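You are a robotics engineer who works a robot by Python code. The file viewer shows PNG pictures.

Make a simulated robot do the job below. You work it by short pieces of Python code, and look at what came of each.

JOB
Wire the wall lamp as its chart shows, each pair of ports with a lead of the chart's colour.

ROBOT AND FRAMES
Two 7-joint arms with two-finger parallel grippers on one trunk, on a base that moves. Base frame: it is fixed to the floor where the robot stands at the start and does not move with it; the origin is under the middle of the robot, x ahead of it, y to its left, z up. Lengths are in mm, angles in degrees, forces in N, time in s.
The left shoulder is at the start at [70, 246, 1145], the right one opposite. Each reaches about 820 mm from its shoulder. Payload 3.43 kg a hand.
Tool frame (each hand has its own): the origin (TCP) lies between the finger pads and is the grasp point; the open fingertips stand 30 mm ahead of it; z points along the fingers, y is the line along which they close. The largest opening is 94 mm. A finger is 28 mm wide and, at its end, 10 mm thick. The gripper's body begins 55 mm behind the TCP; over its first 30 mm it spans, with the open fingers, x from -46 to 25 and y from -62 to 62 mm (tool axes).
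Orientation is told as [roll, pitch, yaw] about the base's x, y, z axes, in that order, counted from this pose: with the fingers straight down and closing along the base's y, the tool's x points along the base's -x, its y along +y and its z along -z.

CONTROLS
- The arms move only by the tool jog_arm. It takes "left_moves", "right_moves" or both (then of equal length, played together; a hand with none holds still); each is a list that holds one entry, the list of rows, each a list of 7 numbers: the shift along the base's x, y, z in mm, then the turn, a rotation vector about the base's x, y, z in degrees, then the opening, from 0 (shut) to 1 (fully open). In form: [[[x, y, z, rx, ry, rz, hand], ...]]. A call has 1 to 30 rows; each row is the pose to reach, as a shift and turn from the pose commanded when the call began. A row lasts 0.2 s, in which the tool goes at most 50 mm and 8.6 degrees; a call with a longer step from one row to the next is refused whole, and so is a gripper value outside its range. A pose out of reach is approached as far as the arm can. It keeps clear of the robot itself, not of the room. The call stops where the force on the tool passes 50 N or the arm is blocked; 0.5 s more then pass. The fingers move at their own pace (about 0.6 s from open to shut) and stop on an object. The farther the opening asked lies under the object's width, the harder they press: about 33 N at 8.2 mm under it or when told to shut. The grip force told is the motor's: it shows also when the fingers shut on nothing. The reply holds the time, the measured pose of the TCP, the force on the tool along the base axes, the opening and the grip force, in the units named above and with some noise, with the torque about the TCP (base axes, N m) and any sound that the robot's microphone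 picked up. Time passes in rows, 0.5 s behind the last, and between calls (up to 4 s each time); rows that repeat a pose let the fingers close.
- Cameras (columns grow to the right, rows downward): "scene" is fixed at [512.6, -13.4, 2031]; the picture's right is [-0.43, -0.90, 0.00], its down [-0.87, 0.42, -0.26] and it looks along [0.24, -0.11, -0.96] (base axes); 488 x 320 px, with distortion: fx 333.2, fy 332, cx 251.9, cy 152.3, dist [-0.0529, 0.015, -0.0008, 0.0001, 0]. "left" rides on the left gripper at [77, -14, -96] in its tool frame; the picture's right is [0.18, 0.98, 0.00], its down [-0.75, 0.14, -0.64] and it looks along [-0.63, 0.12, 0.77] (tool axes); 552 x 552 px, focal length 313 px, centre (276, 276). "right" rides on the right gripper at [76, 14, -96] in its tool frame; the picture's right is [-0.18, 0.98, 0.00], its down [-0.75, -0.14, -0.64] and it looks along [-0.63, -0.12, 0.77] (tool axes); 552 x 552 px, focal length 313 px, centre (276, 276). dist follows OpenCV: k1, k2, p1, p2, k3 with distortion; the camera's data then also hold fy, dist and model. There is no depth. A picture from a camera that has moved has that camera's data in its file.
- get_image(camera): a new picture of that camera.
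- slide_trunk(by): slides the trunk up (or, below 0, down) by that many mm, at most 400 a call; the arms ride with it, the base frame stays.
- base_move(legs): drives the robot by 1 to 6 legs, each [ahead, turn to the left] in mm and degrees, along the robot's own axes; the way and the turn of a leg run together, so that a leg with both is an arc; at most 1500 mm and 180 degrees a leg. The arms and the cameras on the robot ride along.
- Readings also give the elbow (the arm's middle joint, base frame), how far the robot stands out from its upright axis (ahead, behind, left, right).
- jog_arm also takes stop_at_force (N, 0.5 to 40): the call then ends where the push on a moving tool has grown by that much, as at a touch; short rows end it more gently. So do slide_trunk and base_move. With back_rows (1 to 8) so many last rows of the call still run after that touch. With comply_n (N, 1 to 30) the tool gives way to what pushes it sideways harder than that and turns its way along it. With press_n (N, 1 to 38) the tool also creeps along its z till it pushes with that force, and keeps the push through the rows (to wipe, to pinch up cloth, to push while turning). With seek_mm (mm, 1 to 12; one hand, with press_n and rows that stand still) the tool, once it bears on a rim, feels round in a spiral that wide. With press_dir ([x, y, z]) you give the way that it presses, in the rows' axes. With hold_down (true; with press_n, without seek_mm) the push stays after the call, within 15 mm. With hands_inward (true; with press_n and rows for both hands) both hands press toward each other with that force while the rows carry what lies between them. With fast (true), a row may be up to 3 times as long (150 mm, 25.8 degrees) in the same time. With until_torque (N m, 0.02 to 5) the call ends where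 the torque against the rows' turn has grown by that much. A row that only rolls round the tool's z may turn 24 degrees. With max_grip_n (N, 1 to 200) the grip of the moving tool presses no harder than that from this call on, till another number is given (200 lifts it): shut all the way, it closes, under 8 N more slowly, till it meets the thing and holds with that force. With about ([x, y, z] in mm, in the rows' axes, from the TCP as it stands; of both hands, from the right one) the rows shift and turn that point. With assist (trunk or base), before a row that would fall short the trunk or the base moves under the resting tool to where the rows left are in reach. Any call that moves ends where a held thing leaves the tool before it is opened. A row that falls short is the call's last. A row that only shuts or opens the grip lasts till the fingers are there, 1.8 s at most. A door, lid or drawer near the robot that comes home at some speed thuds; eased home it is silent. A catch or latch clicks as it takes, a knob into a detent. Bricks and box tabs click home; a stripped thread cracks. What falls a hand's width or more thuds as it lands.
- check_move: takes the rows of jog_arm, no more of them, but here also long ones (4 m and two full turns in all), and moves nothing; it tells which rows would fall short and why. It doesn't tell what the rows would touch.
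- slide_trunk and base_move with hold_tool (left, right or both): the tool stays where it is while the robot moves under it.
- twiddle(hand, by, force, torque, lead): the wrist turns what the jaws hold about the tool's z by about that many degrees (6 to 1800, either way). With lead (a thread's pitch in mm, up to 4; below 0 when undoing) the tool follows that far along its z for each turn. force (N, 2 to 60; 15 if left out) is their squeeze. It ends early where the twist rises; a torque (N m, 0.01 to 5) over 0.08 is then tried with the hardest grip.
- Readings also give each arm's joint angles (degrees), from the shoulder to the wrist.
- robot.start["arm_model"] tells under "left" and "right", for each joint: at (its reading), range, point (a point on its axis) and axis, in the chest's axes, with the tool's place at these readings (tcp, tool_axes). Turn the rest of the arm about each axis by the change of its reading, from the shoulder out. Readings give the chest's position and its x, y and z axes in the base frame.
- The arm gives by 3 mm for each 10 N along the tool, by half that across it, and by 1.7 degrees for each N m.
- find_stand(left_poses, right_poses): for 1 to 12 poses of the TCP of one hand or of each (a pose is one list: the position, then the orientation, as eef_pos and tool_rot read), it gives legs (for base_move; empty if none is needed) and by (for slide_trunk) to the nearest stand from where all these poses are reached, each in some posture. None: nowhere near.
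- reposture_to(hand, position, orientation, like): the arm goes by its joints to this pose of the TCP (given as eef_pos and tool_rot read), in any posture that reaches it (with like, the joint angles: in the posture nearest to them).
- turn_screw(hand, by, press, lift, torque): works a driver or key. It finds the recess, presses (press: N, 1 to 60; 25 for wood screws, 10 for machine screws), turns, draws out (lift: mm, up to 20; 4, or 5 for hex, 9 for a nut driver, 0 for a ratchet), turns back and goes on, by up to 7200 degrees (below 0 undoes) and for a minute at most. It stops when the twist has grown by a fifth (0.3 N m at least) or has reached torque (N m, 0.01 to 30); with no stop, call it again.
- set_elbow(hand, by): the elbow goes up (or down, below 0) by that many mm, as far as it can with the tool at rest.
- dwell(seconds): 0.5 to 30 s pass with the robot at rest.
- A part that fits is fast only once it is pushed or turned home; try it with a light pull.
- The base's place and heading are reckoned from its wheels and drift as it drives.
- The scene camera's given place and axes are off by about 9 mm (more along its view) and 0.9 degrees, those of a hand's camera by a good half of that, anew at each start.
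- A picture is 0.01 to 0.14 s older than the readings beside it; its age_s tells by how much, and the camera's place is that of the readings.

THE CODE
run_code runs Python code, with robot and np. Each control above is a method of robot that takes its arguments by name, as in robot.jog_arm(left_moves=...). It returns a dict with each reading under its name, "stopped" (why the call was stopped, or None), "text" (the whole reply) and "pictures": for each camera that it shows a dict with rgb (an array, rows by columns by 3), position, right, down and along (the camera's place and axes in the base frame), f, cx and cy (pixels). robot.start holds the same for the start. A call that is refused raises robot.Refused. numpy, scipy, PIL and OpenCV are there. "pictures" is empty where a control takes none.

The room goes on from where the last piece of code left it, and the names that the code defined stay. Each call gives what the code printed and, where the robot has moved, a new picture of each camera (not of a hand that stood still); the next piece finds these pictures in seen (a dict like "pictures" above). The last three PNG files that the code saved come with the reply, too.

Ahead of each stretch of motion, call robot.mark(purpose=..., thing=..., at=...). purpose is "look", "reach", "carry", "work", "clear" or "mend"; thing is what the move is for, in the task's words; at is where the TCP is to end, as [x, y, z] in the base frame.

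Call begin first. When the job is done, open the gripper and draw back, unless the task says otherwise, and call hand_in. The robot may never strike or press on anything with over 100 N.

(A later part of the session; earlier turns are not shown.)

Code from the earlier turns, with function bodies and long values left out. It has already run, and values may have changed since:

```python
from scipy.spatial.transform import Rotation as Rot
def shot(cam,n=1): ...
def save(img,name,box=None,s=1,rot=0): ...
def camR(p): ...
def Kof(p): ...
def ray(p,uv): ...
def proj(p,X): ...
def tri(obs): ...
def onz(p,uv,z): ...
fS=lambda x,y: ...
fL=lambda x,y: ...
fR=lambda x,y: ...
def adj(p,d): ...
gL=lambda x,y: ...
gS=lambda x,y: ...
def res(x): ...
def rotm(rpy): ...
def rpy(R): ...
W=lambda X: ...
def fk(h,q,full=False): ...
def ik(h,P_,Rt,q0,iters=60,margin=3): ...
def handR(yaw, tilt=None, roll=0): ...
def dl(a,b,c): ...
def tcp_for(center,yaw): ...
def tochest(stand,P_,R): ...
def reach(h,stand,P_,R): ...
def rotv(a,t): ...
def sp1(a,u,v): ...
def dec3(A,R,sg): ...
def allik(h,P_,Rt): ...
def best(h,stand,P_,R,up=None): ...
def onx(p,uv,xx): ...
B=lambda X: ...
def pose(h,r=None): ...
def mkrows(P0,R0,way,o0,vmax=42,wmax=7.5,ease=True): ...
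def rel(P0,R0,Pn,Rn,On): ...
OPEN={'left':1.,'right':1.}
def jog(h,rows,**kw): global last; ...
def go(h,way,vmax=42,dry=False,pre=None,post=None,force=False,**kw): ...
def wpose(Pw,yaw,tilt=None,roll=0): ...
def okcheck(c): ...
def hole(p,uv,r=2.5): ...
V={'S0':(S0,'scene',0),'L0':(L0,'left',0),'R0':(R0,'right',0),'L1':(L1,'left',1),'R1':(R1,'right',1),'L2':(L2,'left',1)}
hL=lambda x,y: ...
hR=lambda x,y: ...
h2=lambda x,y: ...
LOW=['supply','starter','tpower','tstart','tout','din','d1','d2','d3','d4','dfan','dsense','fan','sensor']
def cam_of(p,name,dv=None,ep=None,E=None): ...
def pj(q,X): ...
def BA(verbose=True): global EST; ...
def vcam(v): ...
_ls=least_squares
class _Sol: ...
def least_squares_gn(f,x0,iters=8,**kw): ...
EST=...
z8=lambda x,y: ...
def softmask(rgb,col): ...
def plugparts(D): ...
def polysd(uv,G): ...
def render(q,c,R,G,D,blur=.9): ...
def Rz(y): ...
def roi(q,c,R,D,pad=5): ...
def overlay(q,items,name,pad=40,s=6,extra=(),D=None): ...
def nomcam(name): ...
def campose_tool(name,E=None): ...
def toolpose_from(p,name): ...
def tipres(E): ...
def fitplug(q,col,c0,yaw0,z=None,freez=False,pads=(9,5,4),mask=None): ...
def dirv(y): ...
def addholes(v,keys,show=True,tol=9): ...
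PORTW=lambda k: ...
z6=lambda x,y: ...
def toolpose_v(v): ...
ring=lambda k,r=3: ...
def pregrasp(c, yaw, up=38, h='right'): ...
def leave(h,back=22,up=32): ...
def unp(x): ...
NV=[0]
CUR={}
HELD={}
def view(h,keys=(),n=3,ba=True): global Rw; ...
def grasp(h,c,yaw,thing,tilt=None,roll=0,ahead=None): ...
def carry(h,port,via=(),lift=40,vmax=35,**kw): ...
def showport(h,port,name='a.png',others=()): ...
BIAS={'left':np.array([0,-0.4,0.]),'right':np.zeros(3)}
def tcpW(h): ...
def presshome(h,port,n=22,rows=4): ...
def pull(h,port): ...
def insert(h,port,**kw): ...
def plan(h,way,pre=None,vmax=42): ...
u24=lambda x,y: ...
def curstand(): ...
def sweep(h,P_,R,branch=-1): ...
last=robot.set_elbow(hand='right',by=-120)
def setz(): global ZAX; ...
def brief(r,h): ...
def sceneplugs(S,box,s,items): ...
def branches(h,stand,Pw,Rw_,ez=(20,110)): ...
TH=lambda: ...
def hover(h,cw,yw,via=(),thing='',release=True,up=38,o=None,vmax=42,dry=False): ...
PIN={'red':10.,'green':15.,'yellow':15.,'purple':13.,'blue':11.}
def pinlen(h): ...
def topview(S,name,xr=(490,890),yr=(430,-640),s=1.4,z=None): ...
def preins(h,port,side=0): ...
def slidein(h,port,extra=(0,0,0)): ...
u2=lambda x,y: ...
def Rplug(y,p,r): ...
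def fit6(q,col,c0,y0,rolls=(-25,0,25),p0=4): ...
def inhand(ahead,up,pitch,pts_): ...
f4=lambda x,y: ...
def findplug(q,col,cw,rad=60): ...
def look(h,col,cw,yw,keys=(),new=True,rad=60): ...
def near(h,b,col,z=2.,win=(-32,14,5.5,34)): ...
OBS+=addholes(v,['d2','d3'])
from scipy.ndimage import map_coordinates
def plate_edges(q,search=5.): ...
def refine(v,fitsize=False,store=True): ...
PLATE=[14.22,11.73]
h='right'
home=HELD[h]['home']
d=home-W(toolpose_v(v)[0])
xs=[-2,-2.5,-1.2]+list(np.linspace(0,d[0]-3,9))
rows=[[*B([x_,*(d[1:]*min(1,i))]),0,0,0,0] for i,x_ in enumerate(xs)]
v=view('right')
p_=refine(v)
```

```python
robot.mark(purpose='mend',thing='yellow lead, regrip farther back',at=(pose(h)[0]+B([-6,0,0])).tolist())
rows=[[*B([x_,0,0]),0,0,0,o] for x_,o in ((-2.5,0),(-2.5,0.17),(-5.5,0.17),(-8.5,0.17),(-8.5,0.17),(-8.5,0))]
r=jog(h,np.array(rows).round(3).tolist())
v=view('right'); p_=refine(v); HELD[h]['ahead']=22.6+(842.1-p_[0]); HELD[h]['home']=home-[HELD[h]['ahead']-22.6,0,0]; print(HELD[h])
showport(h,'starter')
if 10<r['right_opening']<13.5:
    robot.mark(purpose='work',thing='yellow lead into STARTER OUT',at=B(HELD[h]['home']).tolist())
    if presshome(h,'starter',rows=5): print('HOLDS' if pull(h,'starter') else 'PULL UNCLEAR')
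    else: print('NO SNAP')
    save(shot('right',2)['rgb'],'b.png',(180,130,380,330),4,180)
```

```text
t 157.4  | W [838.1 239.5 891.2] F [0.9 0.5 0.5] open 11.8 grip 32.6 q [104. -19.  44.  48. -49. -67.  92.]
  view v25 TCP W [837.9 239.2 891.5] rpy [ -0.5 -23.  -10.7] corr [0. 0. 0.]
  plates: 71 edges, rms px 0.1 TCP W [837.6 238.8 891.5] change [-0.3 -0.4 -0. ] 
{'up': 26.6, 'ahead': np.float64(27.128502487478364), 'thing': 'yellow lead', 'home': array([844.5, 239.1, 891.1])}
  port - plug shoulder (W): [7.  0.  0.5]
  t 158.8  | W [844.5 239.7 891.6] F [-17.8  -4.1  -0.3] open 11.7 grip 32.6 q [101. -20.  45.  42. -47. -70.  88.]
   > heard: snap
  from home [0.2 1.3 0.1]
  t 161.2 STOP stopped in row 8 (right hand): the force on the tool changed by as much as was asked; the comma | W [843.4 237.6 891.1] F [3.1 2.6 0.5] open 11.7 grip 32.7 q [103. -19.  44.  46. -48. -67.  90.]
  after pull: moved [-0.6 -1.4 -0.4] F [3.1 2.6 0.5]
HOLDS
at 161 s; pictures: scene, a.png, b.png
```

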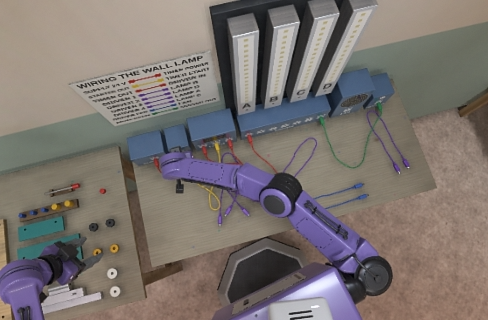

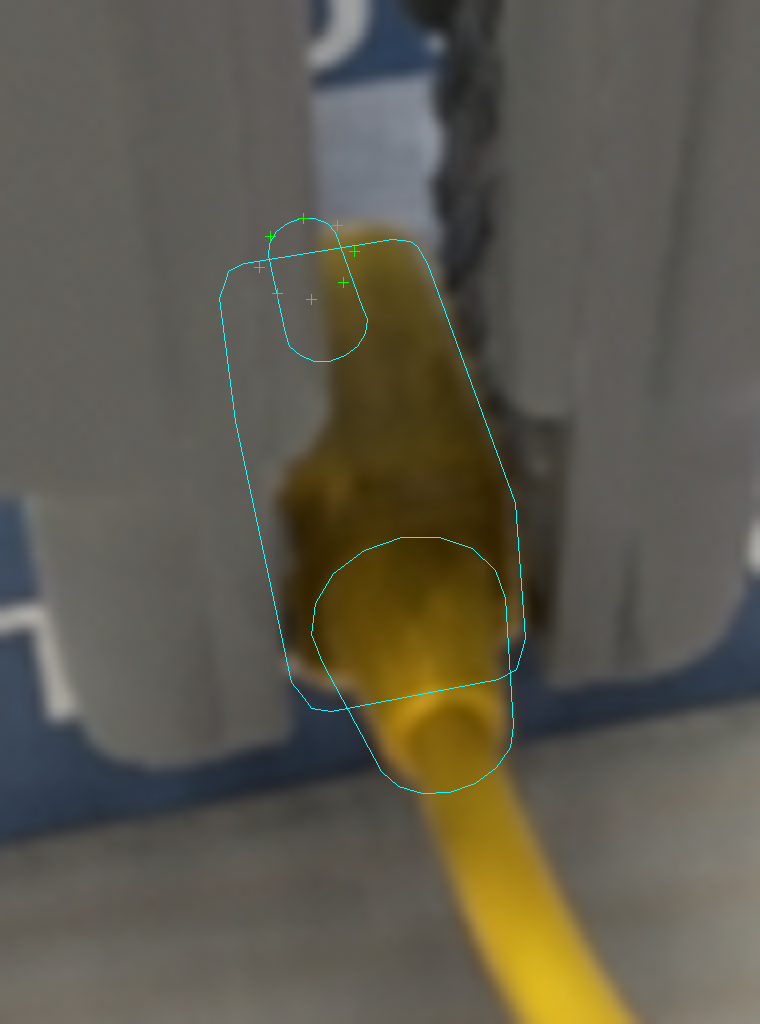

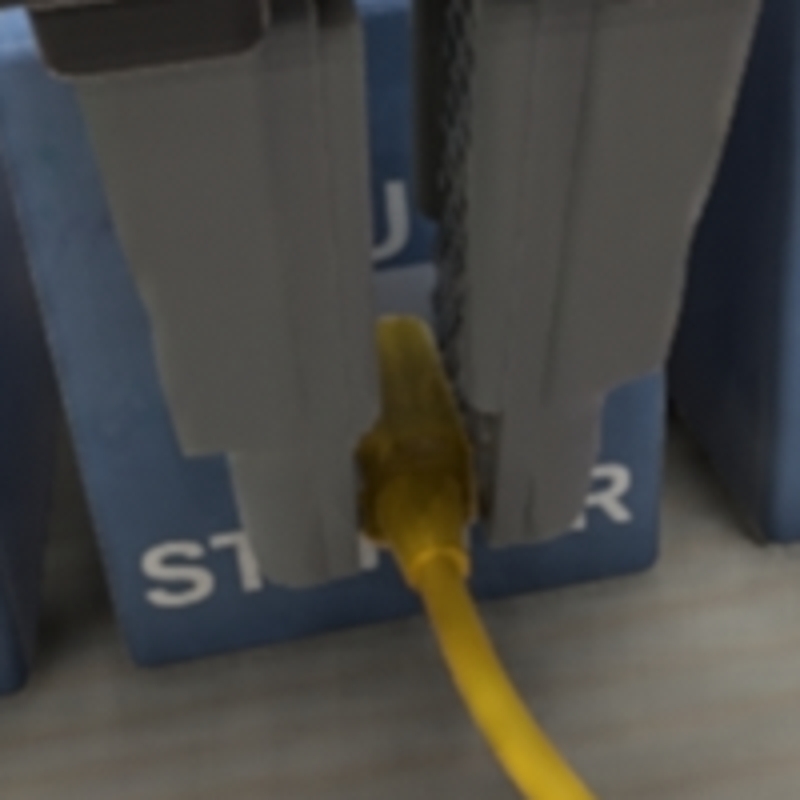

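```python
sd=curstand()
tasks={'left':[('p1a',(605,163),171),('p1b',(630,125),130),('p2a',(605,65),205),('p2b',(640,20),240)]+[(k,None,0) for k in ('d1','d2','d3','A','B')],
       'right':[('p3a',(672,-55),127),('p3b',(642,-72),112),('p4a',(615,-518),187),('p4b',(625,-558),188),('ba',(589,-355),-90),('bb',(546,-356),-91)]+[(k,None,0) for k in ('d2','d4','dfan','fan','C','D')]}
for stand in [(sd[0],sd[1],-12,sd[3]),(sd[0],sd[1],-20,sd[3]),(sd[0]+35,sd[1]-5,-20,sd[3])]:
    print(np.round(stand))
    for h,ts in tasks.items():
        for k,c,y in ts:
            P_=PORTW(k)+[-29,0,27] if c is None else np.r_[c,853]-15*dirv(y)
            print('  ',h,k,branches(h,stand,P_,handR(y))[0],end=';')
        print()
```

```text
[ 242.   46.  -12. 1140.]
   left p1a [110  49  48 119 -44 -84 -96] m25;   left p1b [ 105   32   56  110  -44  -96 -119] m33;   left p2a [105  41  54 116 -46 -67 -66] m27;   left p2b [105  40  55 116 -58 -53 -33] m28;   left d1 [103   8  60  76 -74 -72 103] m31;   left d2 [102  -2  58  65 -68 -72 100] m21;   left d3 [101 -14  51  50 -57 -70  94] m8;   left A [ 101   19   85   74  -70 -100   98] m42;   left B [ 100   -1   85   51  -69 -100   95] m22;
   right p3a [105  18  53  89 -28 -66 -74] m40;   right p3b [104  30  55 103 -43 -58 -54] m40;   right p4a [105  -5 -45  70  57 -81 146] m18;   right p4b [105   7 -37  58  43 -83 152] m20;   right ba [123  49  32 123 -78 -84 172] m0;   right bb -;   right d2 [102  13  61  77 -75 -62  72] m36;   right d4 [103  25  59  81 -75 -59  62] m48;   right dfan [105  29  55  81 -72 -55  55] m52;   right fan [107  38  48  70 -56 -51  25] m61;   right C [101  23  85  68 -67 -88  60] m45;   right D [101  31  83  66 -65 -86  48] m54;
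[ 242.   46.  -20. 1140.]
   left p1a [119  60  37 126 -47 -82 -95] m17;   left p1b [ 107   44   52  119  -47  -95 -115] m25;   left p2a [110  54  48 124 -51 -66 -63] m20;   left p2b [109  53  49 124 -64 -51 -29] m20;   left d1 [104  22  61  87 -79 -76 110] m45;   left d2 [103  13  59  77 -74 -75 109] m35;   left d3 [102   2  57  66 -68 -74 106] m25;   left A [ 102   33   85   85  -70 -103  105] m56;   left B [ 101   15   86   67  -70 -103  104] m38;
   right p3a [103   5  53  79 -21 -70 -78] m27;   right p3b [102  17  57  94 -37 -61 -59] m40;   right p4a [104  -6 -35  58  47 -86 157] m15;   right p4b [100   5 -26  42  38 -92 162] m9;   right ba [108  44  51 115 -77 -93 170] m1;   right bb [125  37  31 124 -77 -77 171] m0;   right d2 [103  -3  56  65 -64 -57  62] m20;   right d4 [103   9  55  69 -64 -55  53] m32;   right dfan [103  14  56  68 -64 -55  47] m37;   right fan [105  20  42  55 -38 -49  14] m42;   right C [100   7  85  52 -65 -86  52] m29;   right D [101  14  81  49 -60 -83  40] m36;
[ 277.   41.  -20. 1140.]
   left p1a [121  63  35 133 -52 -81 -90] m10;   left p1b [ 109   44   49  125  -49  -92 -112] m18;   left p2a [113  54  44 131 -55 -61 -60] m13;   left p2b [112  53  45 130 -70 -48 -23] m13;   left d1 [103  25  63  95 -81 -80 118] m48;   left d2 [103  16  62  86 -77 -79 117] m38;   left d3 [103   6  60  76 -72 -77 114] m28;   left A [ 100   37   89   95  -69 -108  112] m49;   left B [  99   19   89   78  -70 -108  113] m42;
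   right p3a [103  10  56  89 -29 -67 -72] m32;   right p3b [105  20  56 103 -41 -57 -55] m40;   right p4a [ 107   42   40   71  -36  -99 -159] m12;   right p4b [105  -1 -34  59  43 -83 152] m20;   right ba [122  38  35 123 -77 -81 172] m0;   right bb -;   right d2 [102   5  62  77 -75 -62  73] m27;   right d4 [102  17  62  81 -76 -59  63] m39;   right dfan [104  21  58  80 -73 -56  56] m44;   right fan [105  31  51  70 -57 -51  26] m53;   right C [101  14  86  67 -67 -87  60] m37;   right D [101  23  85  66 -65 -85  49] m45;
at 161 s; pictures: none, as the robot has not moved
```

```python
def view(h,keys=(),n=3,plates=True):
    NV[0]+=1; v='v%d'%NV[0]; p=shot(h,n); P1,R1_=toolpose_from(p,h); P2,R2_=pose(h)
    p['position']=np.array(p['position'])+0.4*(P2-P1)
    V[v]=(p,h,1); EST['v'][v]=np.zeros(6); CUR[h]=v
    if keys:
        q=cam_of(p,h); OBS.extend([g for g in addholes(v,keys) if np.linalg.norm(g[2]-pj(q,EST['X'][g[1]])[0])<8])
    if plates: refine(v)
    Pv,Rv=toolpose_v(v); print('  view',v,'TCP W',W(Pv),'rpy',rpy(Rv)); return v
r=hover('right',[672,-55,826],127,via=[([770,150,975],20),([710,-30,960],90)],thing='purple lead for DRIVER 2',up=44)
if r and not r['stopped']: b=look('right','purple',[672,-55,826],127,rad=40); near('right',b,'red'); topview(shot('scene',6),'c.png')
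```

```text
rows 21 check: every row is in reach
  t 166.0  | W [681.6 -66.7 896.7] F [0.7 0.3 0.1] open 24.7 grip 0.1 q [111.  60.  54. 116. -44. -73. -54.]
  few plate edges 0
  view v26 TCP W [681.2 -66.1 897. ] rpy [ -0.1 -23.2 116.4]
  plug W [671.2 -51.7 826.1] yaw 129.2 rms 0.103
     red at left 26 along -9.0 .. 7.0
     red at left 22 along -17.0 .. 13.0
     red at left 18 along -23.0 .. 13.0
     red at left 14 along -29.0 .. -23.0
     red at left 10 along -32.0 .. -28.0
at 166 s; pictures: scene, right, a.png, b.png, c.png
```

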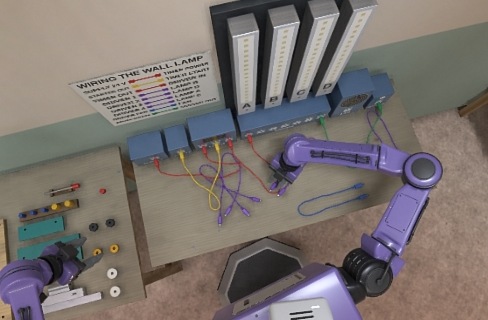

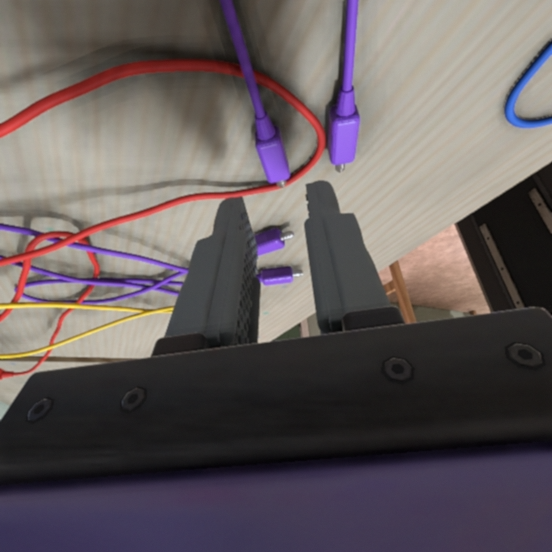

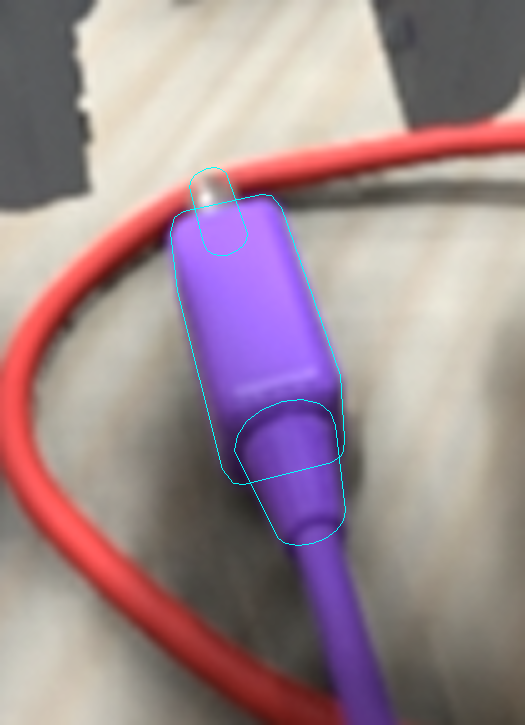

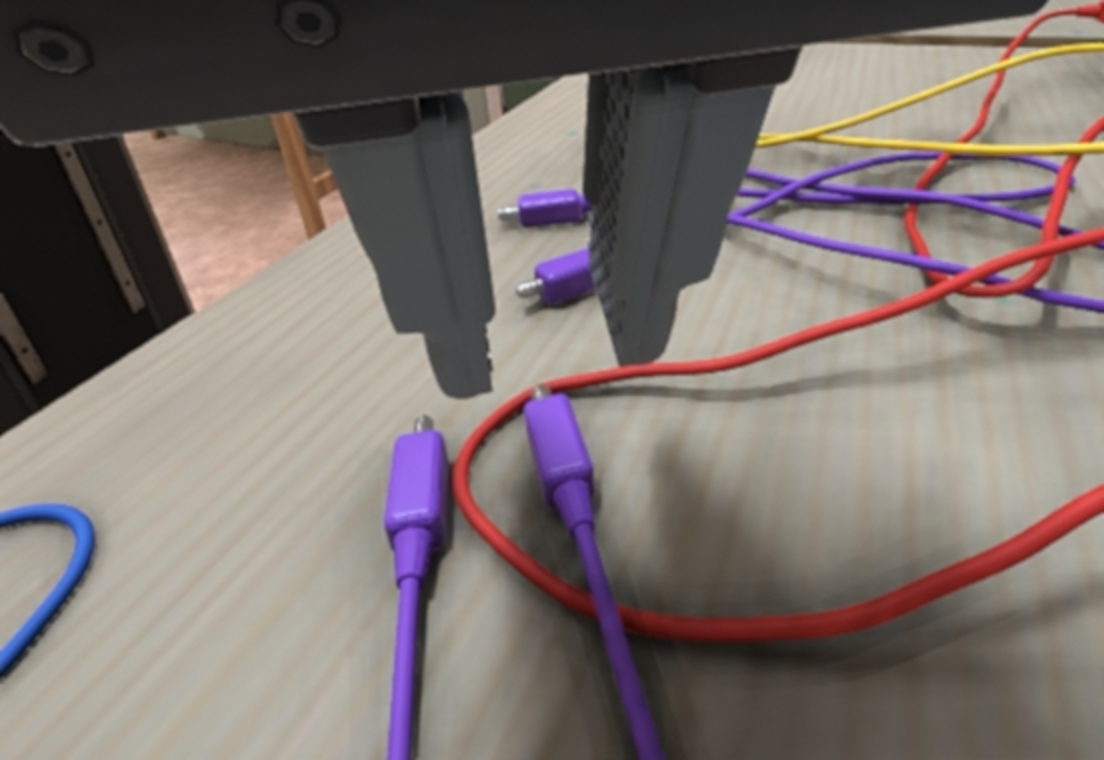

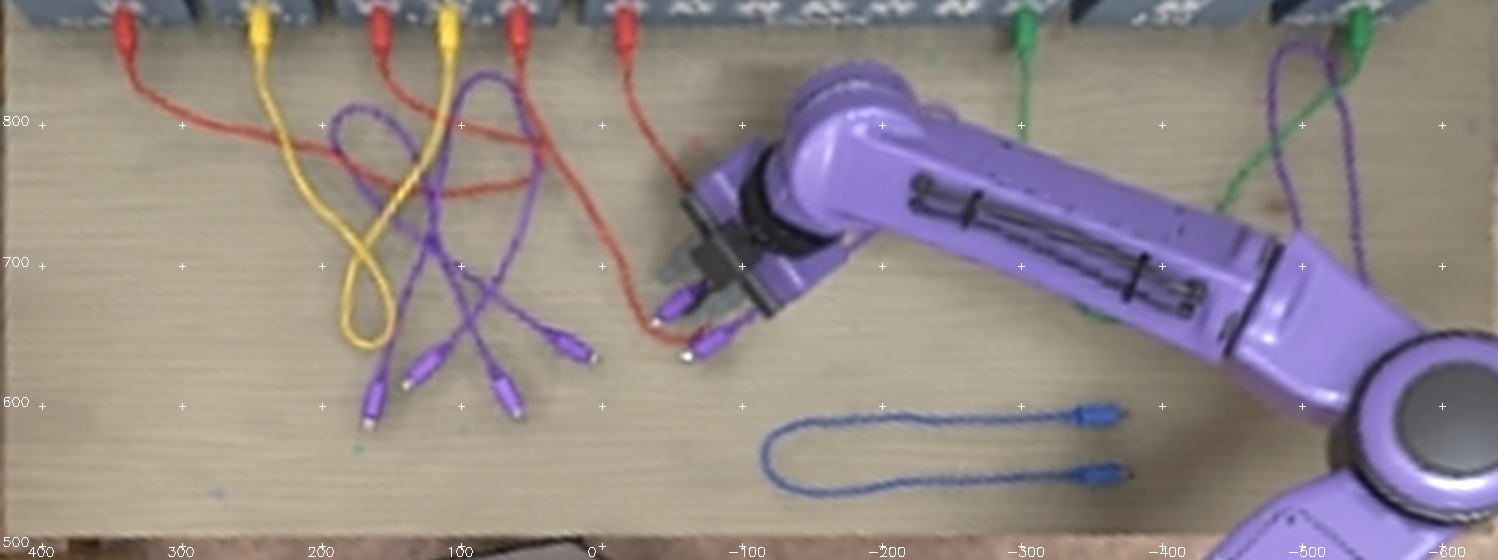

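```python
PIN['purple']=11.
def inhand_est(h,col):
    """row of the held plug's front top edge, against the model"""
    q=vcam(CUR[h]); qt=campose_tool(h); R=handR(0); c=np.array([HELD[h]['ahead']-13.5,0,-HELD[h]['up']]); s=-1 if h=='right' else 1
    u=pj(qt,(c+np.array([[13.0,3*s,5.9]]))@R)[0]; M=softmask(q['rgb'],col); x=int(round(u[0])); prof=M[225:270,x-1:x+2].mean(1); top=np.median(prof[3:10])
    j=np.where(prof>top/2)[0]; j=j[-1] if len(j) else 0; e=225+j+(prof[j]-top/2)/max(prof[j]-prof[min(j+1,44)],1e-3)
    print('  front edge row',round(e,1),'model',round(u[1],1)); return e-u[1]
OPEN['right']=0.19
if grasp('right',b[0]+dirv(b[1]-90)*1.6,b[1],'purple lead'):
    carry('right','d2',via=[([725,-105,945],80),([780,-120,920],25)],lift=50,vmax=30)
    view('right'); showport('right','d2'); inhand_est('right','purple'); topview(shot('scene',6),'b.png')
```

```text
descend [  1.6   3.4 -43.6] [-0.2 -0.   2.3]
  t 167.8  | W [679.7 -62.1 852.7] F [-0.9 -0.2 -0.6] open 12.0 grip 33.2 q [104.  57.  55. 113. -49. -68. -58.]
  held {'up': np.float64(26.817285215213133), 'ahead': 28.8, 'thing': 'purple lead'} z read 852.0
  rows 20 check: every row is in reach
  t 172.3  | W [ 822.5 -104.7  893.7] F [ 0.4  0.3 -0.7] open 11.9 grip 33.2 q [118.  49.  44. 110. -89. -62.  92.]
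  plates: 150 edges, rms px 0.13 TCP W [ 821.5 -104.3  893.9] change [-0.4 -0.8  0.4] 
  view v27 TCP W [ 821.5 -104.3  893.9] rpy [  0.1 -23.3 -10.7]
  port - plug shoulder (W): [21.2 -0.8 -1.8]
  front edge row 248.3 model 250.0
at 172 s; pictures: scene, right, a.png, b.png
```

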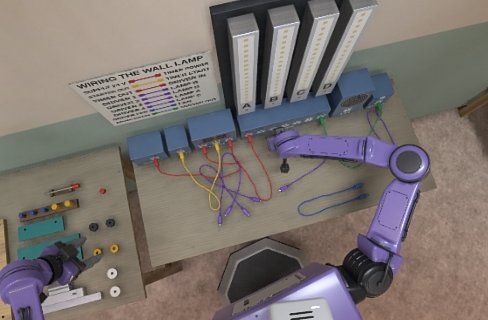

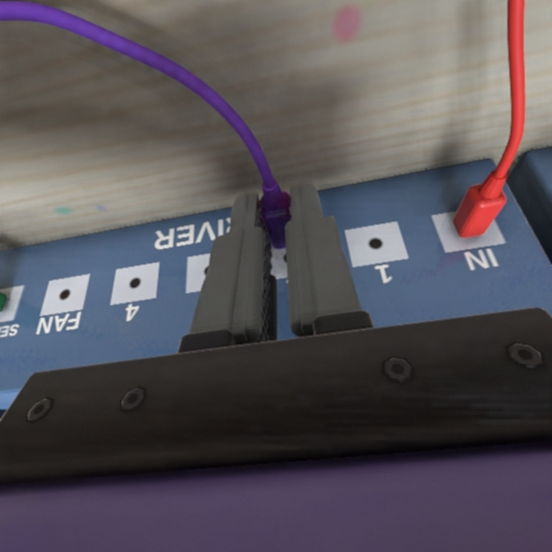

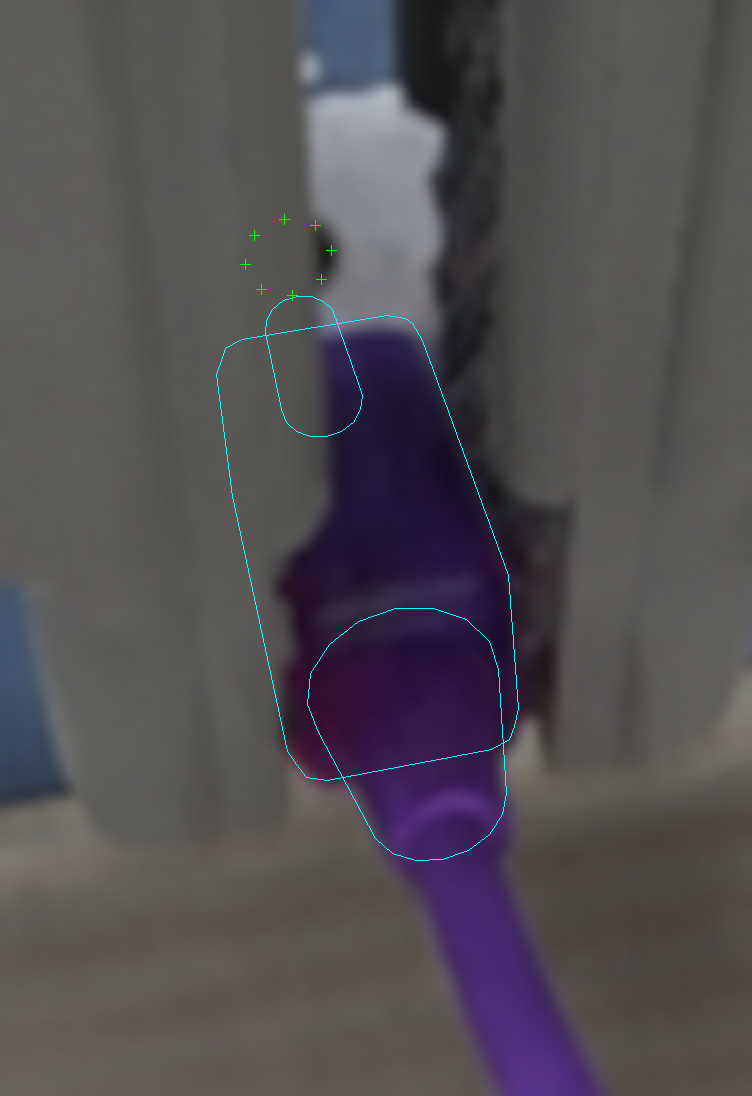

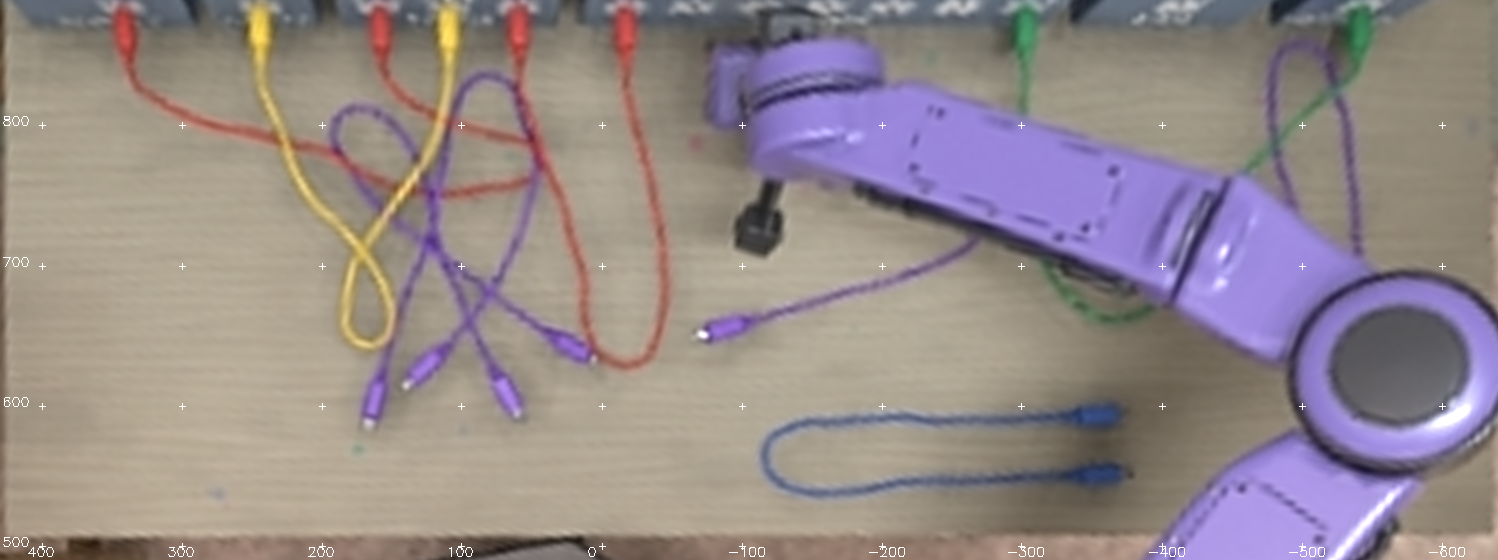

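```python
HELD['right'].update(up=27.1,ahead=27.3); BIAS['right']=np.array([0,0.2,-0.5])
ok=insert('right','d2')
if ok:
    v=view('right'); print('  true offset from home',W(toolpose_v(v)[0])-HELD['right']['home'])
sd=curstand()
for c,y in (((615,-518),187),((625,-558),188)):
    qq,mg,el=allik('right',*tochest(sd,np.r_[c,895]-15*dirv(y),handR(y))); k=np.where((qq[:,5]<0)&(qq[:,0]>0))[0]
    print(c,y); [print('   ',qq[i].round(),round(mg[i]),el[i].round()) for i in k[::4]]
```

```text
t 174.7  | W [ 839.6 -105.4  893.1] F [-6.4  1.5 -0.2] open 11.9 grip 32.9 q [117.  47.  45. 105. -85. -61.  88.]
  from home [-5.3  0.7 -0.1]
  t 175.9  | W [ 845.6 -105.1  892.2] F [-10.5   1.1   1.1] open 11.9 grip 33.0 q [116.  47.  45. 104. -85. -60.  86.]
   > heard: snap
  from home [ 0.9  0.9 -0. ]
  t 177.7 STOP stopped in row 7 (right hand): the force on the tool changed by as much as was asked; the comma | W [ 845.3 -105.1  891.8] F [ 2.8  2.9 -0.5] open 11.9 grip 32.6 q [117.  47.  44. 105. -86. -60.  88.]
  after pull: moved [-0.4 -0.5 -1. ] F [ 2.8  2.9 -0.5]
HOLDS
  plates: 135 edges, rms px 0.13 TCP W [ 844.5 -105.4  891.4] change [-0.3 -0.8  0.5] 
  view v28 TCP W [ 844.5 -105.4  891.4] rpy [  0.3 -23.  -10.4]
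  true offset from home [ 0.2 -0.4 -0.5]
(615, -518) 187
    [138.  31. -44.  91.  10. -64. 153.] 19 [ 244. -414.  162.]
    [148.  40. -40.  91.  -8. -68. 167.] 5 [ 199. -448.  165.]
    [  59.    5. -103.   91.  146. -133.  138.] 18 [ 320. -299. -140.]
    [  71.    3.  -93.   91.  124. -116.  127.] 26 [ 343. -291.  -90.]
    [  84.    3.  -84.   91.  105. -101.  122.] 26 [ 355. -292.  -35.]
    [ 95.   6. -74.  91.  87. -88. 121.] 29 [ 355. -303.   19.]
    [107.  10. -65.  91.  68. -77. 123.] 33 [ 342. -322.   70.]
    [118.  16. -57.  91.  49. -69. 130.] 39 [ 318. -349.  113.]
    [128.  23. -50.  91.  29. -65. 140.] 32 [ 284. -380.  145.]
    [   4.  113.  140.   91.  -39.  -95. -162.] 7 [  86. -520.   98.]
    [  32.  105.  124.   91.  -45. -109. -153.] 19 [  58. -532.   52.]
    [  85.  102.   83.   91.  -48. -125. -144.] 28 [  40. -536.   -1.]
    [ 130.  107.   49.   91.  -48. -144. -132.] 20 [  34. -529.  -56.]
(625, -558) 188
    [136.  37. -43.  81.   9. -69. 153.] 19 [ 237. -438.  142.]
    [146.  46. -38.  81.  -8. -73. 164.] 8 [ 196. -466.  143.]
    [  56.   14. -106.   81.  155. -137.  142.] 9 [ 303. -342. -145.]
    [  68.   11.  -97.   81.  132. -121.  131.] 32 [ 328. -332. -103.]
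    [  79.   11.  -87.   81.  112. -107.  125.] 34 [ 343. -331.  -55.]
    [ 90.  12. -78.  81.  93. -94. 122.] 35 [ 346. -337.   -6.]
    [101.  16. -69.  81.  75. -84. 123.] 39 [ 338. -350.   41.]
    [111.  20. -61.  81.  56. -76. 128.] 43 [ 320. -370.   83.]
    [122.  26. -53.  81.  37. -70. 136.] 36 [ 292. -395.  115.]
    [131.  33. -46.  81.  18. -69. 147.] 25 [ 256. -423.  136.]
    [  12.  105.  139.   81.  -43. -105. -164.] 8 [  80. -531.   60.]
    [  59.   99.  104.   81.  -49. -119. -155.] 17 [  60. -537.   14.]
    [ 124.  102.   52.   81.  -52. -135. -146.] 26 [  51. -534.  -35.]
    [ 152.  110.   36.   81.  -50. -154. -134.] 10 [  53. -524.  -83.]
at 178 s; pictures: scene, right
```

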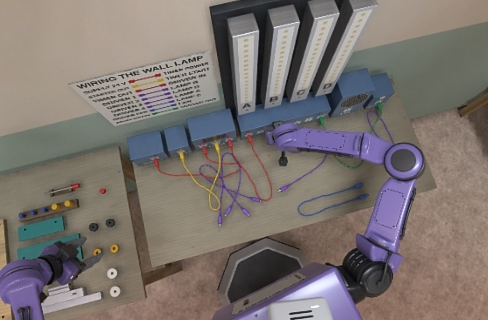

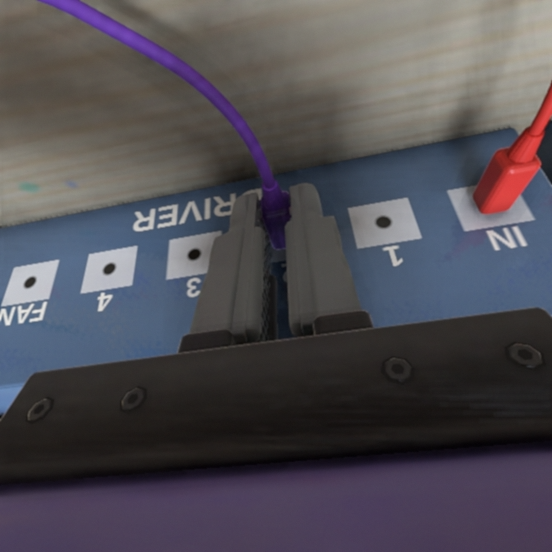

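```python
BIAS['right']=np.array([0,-0.1,-0.7])
r=hover('right',[617,-516,826],187,via=[([770,-240,965],55),([675,-460,950],150)],thing='purple lead for DRIVER 4',up=40)
if r and not r['stopped']: b=look('right','purple',[617,-516,826],187,rad=35); topview(shot('scene',6),'c.png')
```

```text
rows 28 check: every row is in reach
  t 184.1  | W [ 632.  -514.5  892.5] F [ 0.7  0.3 -0.3] open 24.9 grip 0.1 q [ 134.  108.   46.   90.  -47. -145. -131.]
  few plate edges 0
  view v29 TCP W [ 631.6 -515.   892.6] rpy [ -0.4 -23.  176.4]
  plug W [ 618.  -514.9  826.1] yaw 188.1 rms 0.075
at 184 s; pictures: scene, right, a.png, b.png, c.png
```

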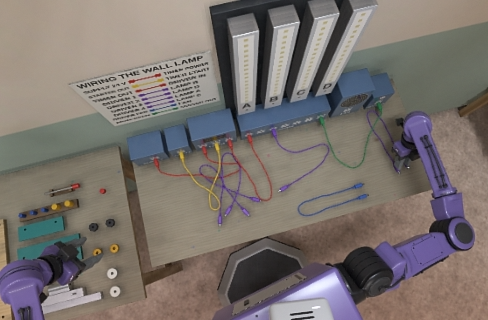

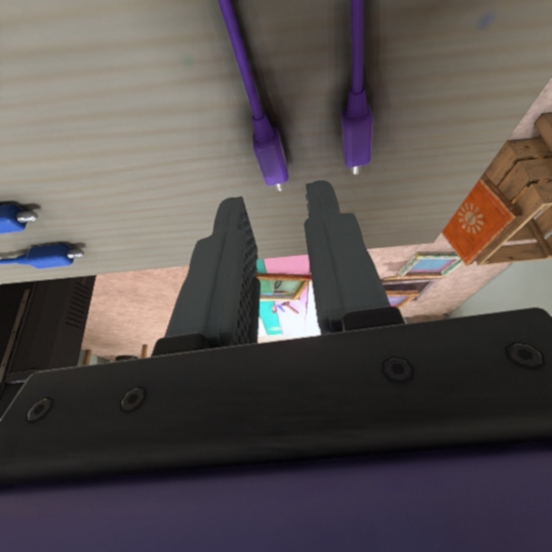

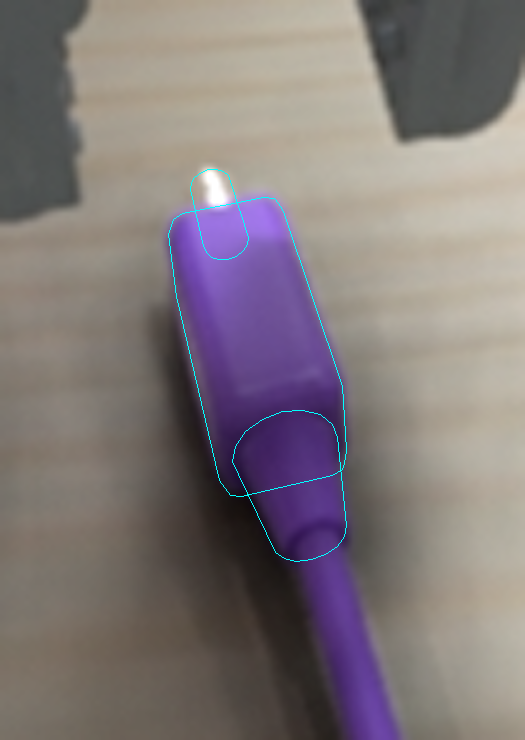

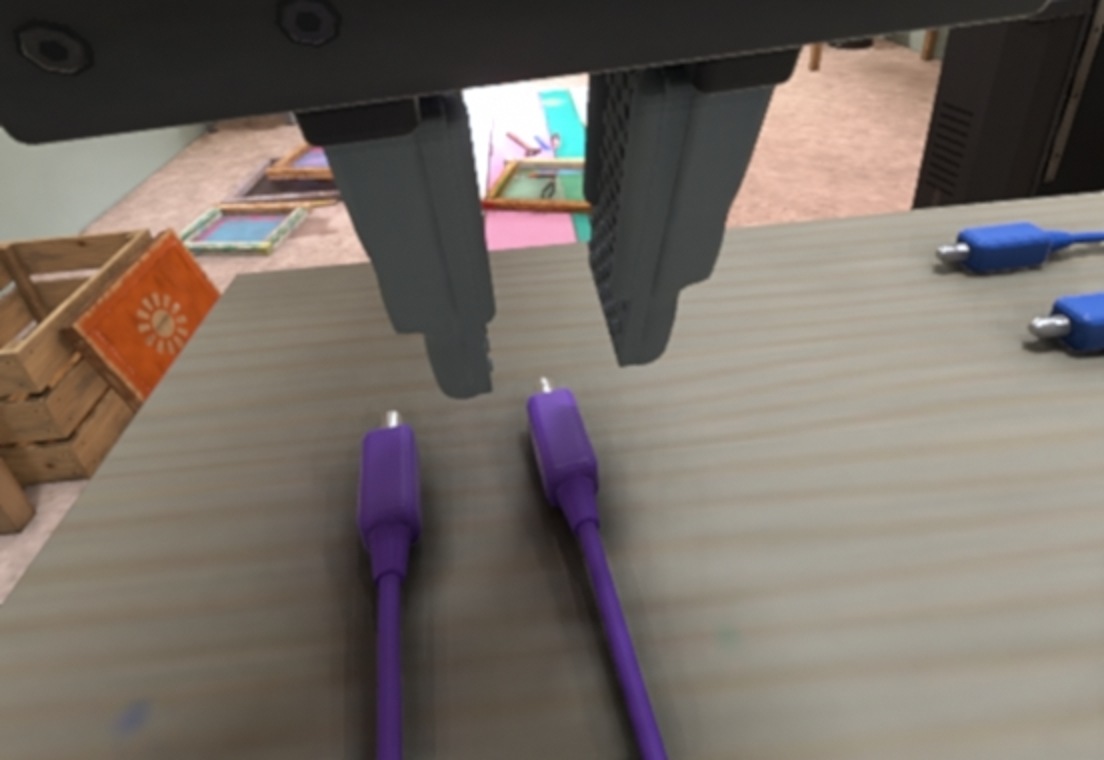

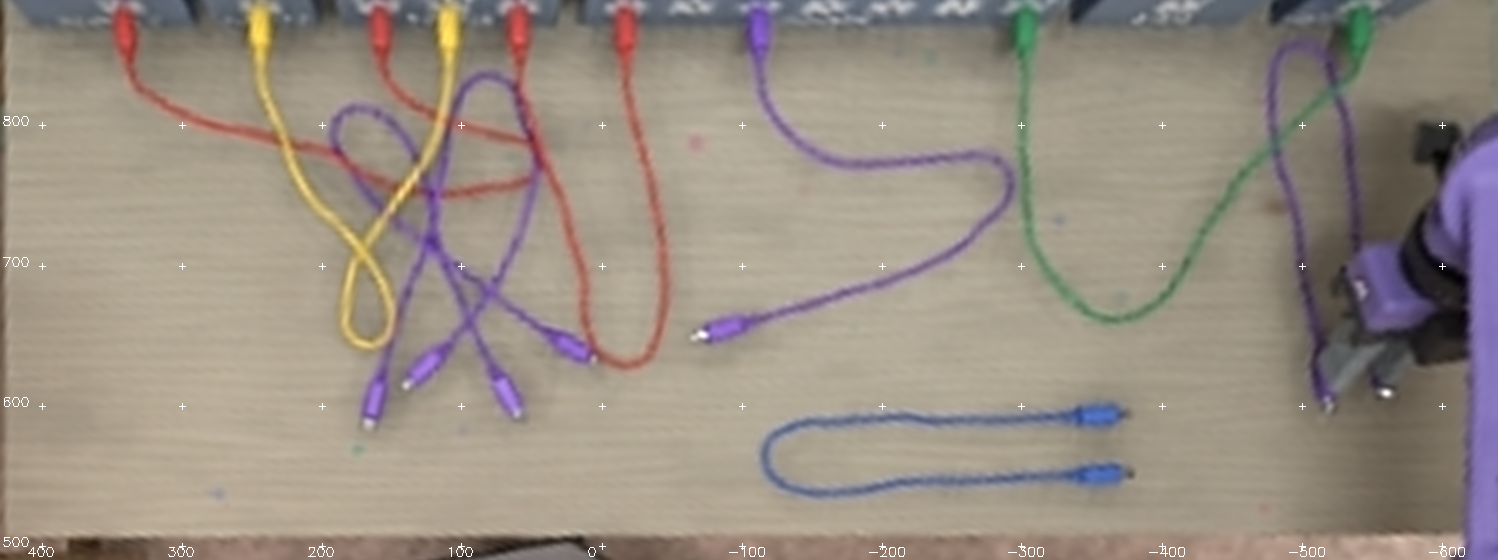

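```python
if grasp('right',b[0],b[1],'purple lead'):
    carry('right','d4',via=[([640,-440,935],150),([680,-320,950],100),([750,-225,940],42)],lift=45,vmax=30)
    view('right'); showport('right','d4'); inhand_est('right','purple'); topview(shot('scene',6),'b.png')
```

```text
descend [  1.9   1.9 -39.2] [-0.4  0.   1.3]
  t 185.8  | W [ 632.8 -515.9  853.9] F [-0.4  1.   0.2] open 11.6 grip 32.8 q [ 140.  108.   36.   89.  -57. -136. -139.]
  held {'up': np.float64(27.271284638385396), 'ahead': 28.8, 'thing': 'purple lead'} z read 853.3
  rows 28 check: right hand would fall short: row 27, 28 (row 27: joint 6, 7 at its end (1 is at the shoulder); short by 5.0 mm and 79.0 degrees; another posture of the arm reaches the last pose; with assist the robot looks for a place from which the rows are in reach)
  NOT MOVED
  few plate edges 0
  view v30 TCP W [ 632.7 -514.   853.3] rpy [  0.2 -22.7 177.3]
  port - plug shoulder (W): [267.3 321.   39.5]
  front edge row 249.4 model 249.2
at 186 s; pictures: scene, right, b.png
```

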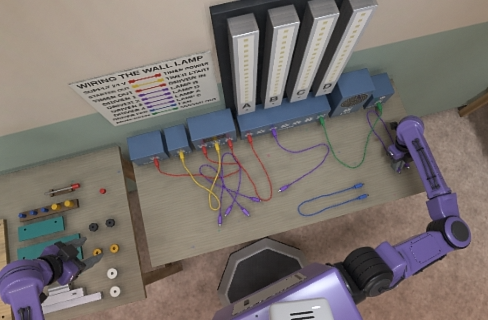

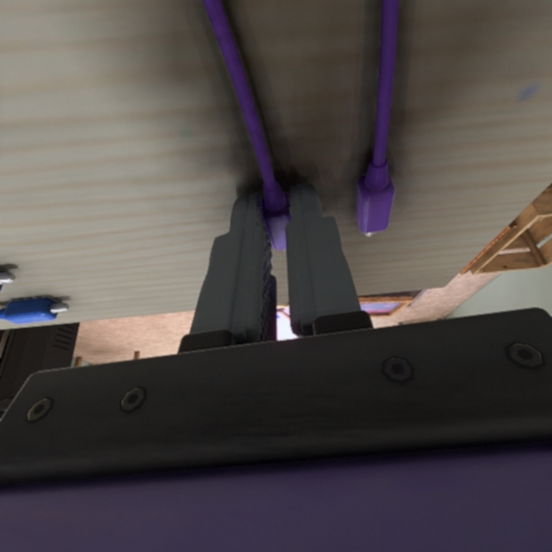

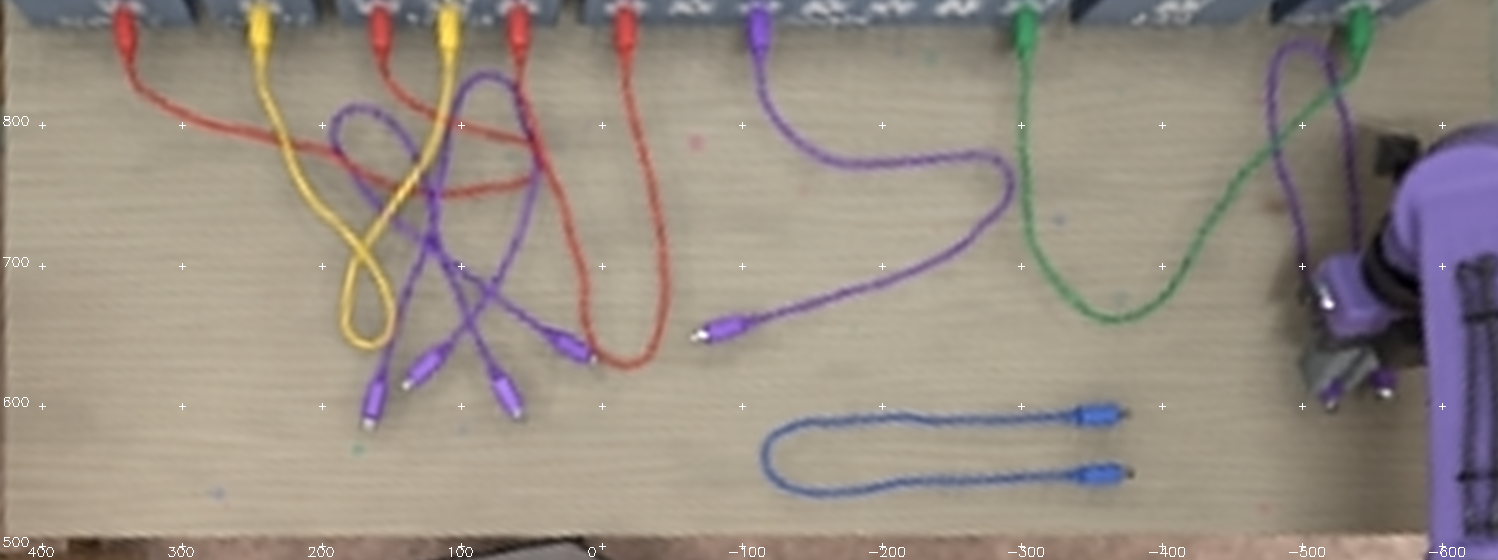

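```python
def rel(P0,R0,Pn,Rn,On):
    rv=np.degrees((Rn*Rot.from_matrix(R0).inv()).as_rotvec())
    for i in range(1,len(rv)):
        n=np.linalg.norm(rv[i])
        if n>90:
            alt=rv[i]*(1-360/n)
            if np.linalg.norm(alt-rv[i-1])<np.linalg.norm(rv[i]-rv[i-1]): rv[i]=alt
    return np.c_[Pn-P0,rv,On].round(3).tolist()
r=carry('right','d4',via=[([640,-440,935],150),([680,-320,950],100),([750,-225,940],42)],lift=45,vmax=30)
if r:
    view('right'); showport('right','d4'); inhand_est('right','purple'); topview(shot('scene',6),'b.png')
```

```text
rows 28 check: every row is in reach
  t 191.8  | W [ 820.4 -195.1  892.9] F [-0.2 -0.3 -0.3] open 11.7 grip 33.0 q [111.  69.  53. 112. -91. -69.  78.]
  plates: 110 edges, rms px 0.4 TCP W [ 820.2 -194.8  892.4] change [-0.3 -1.1  0.9] 
  view v31 TCP W [ 820.2 -194.8  892.4] rpy [ -0.1 -22.7 -10.3]
  port - plug shoulder (W): [22.8 -2.3  0.4]
  front edge row 248.5 model 249.2
at 192 s; pictures: scene, right, a.png, b.png
```

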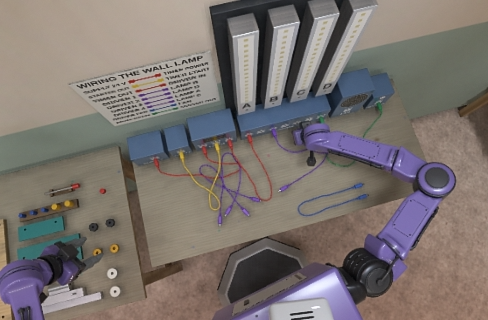

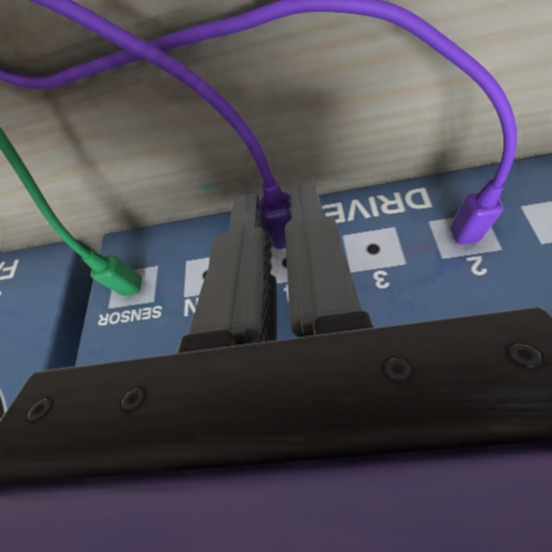

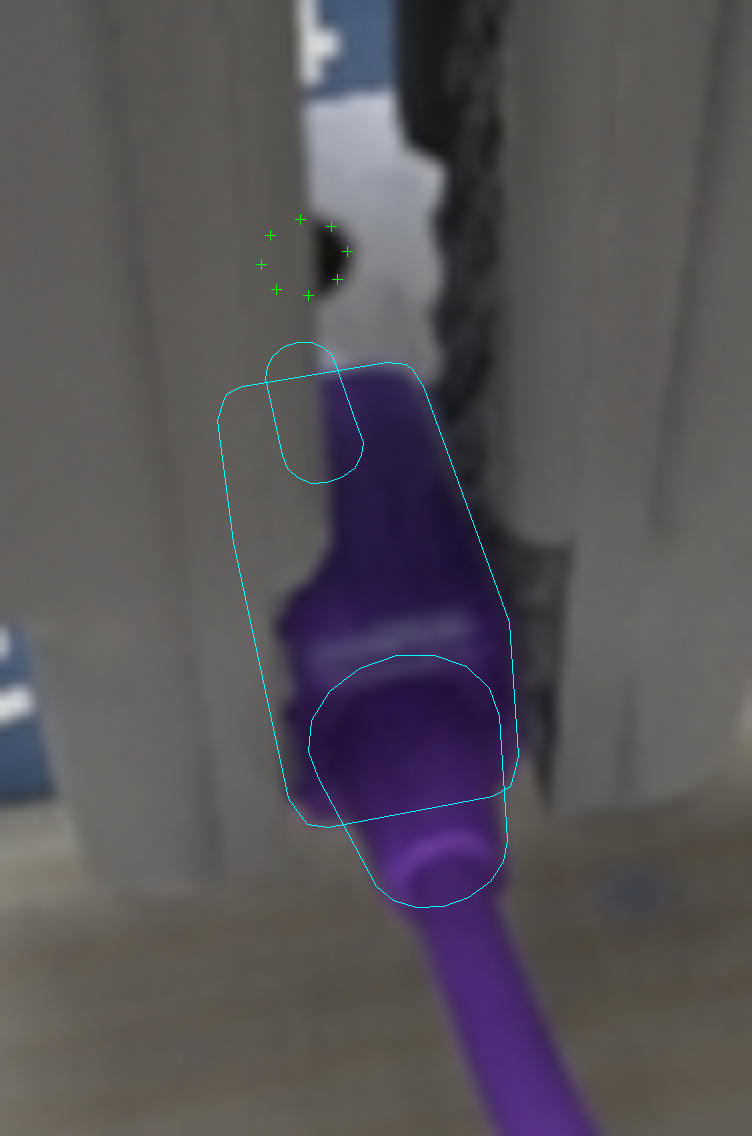

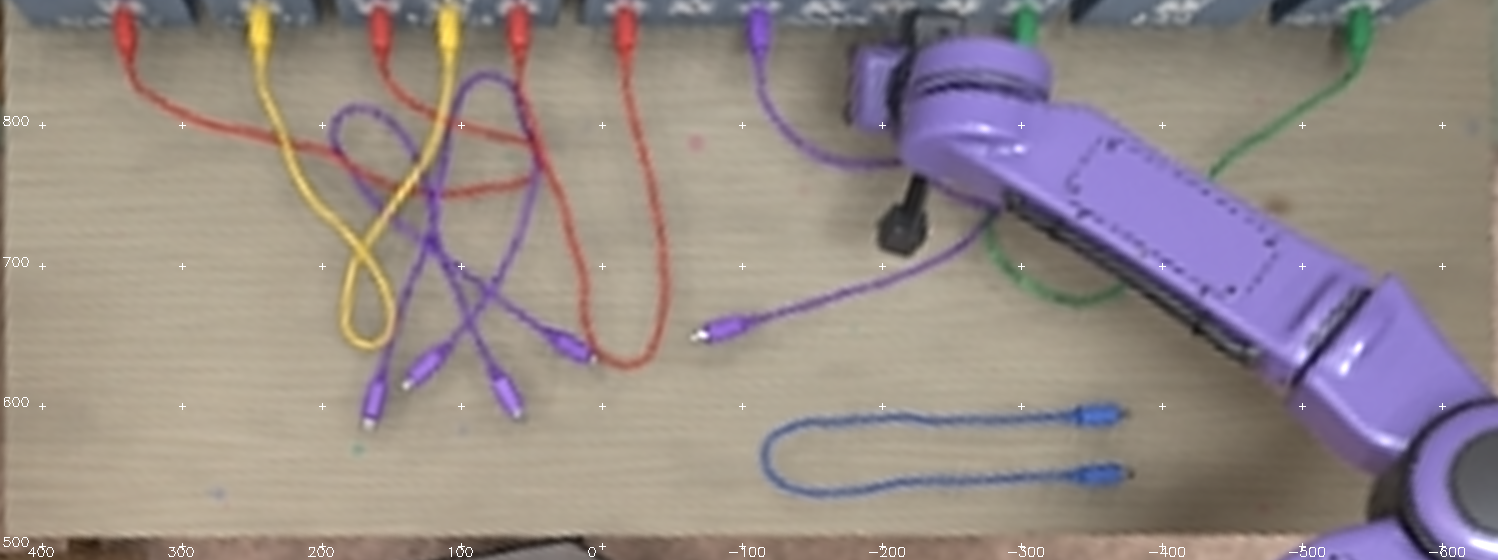

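```python
HELD['right'].update(ahead=28.0)
ok=insert('right','d4')
Lp=shot('left',4); lq=cam_of(Lp,'left'); save(Lp['rgb'],'c.png',(10,240,130,330),8,180)
```

```text
t 194.2  | W [ 838.4 -197.7  891.2] F [-7.4  0.8  0.3] open 11.6 grip 33.2 q [111.  67.  53. 108. -90. -66.  75.]
  from home [-5.5  0.3 -1. ]
  t 195.3  | W [ 843.6 -197.1  892.4] F [-12.5   1.1   0.1] open 11.6 grip 33.0 q [110.  66.  53. 106. -88. -66.  74.]
   > heard: snap
  from home [-0.2  0.7 -0.5]
  t 197.2 STOP stopped in row 7 (right hand): the force on the tool changed by as much as was asked; the comma | W [ 842.6 -198.   892.2] F [ 2.8  2.  -1.5] open 11.6 grip 32.7 q [111.  67.  53. 107. -90. -65.  75.]
  after pull: moved [-1.7 -0.6  0.3] F [ 2.8  2.  -1.5]
HOLDS
at 197 s; pictures: scene, right, c.png
```

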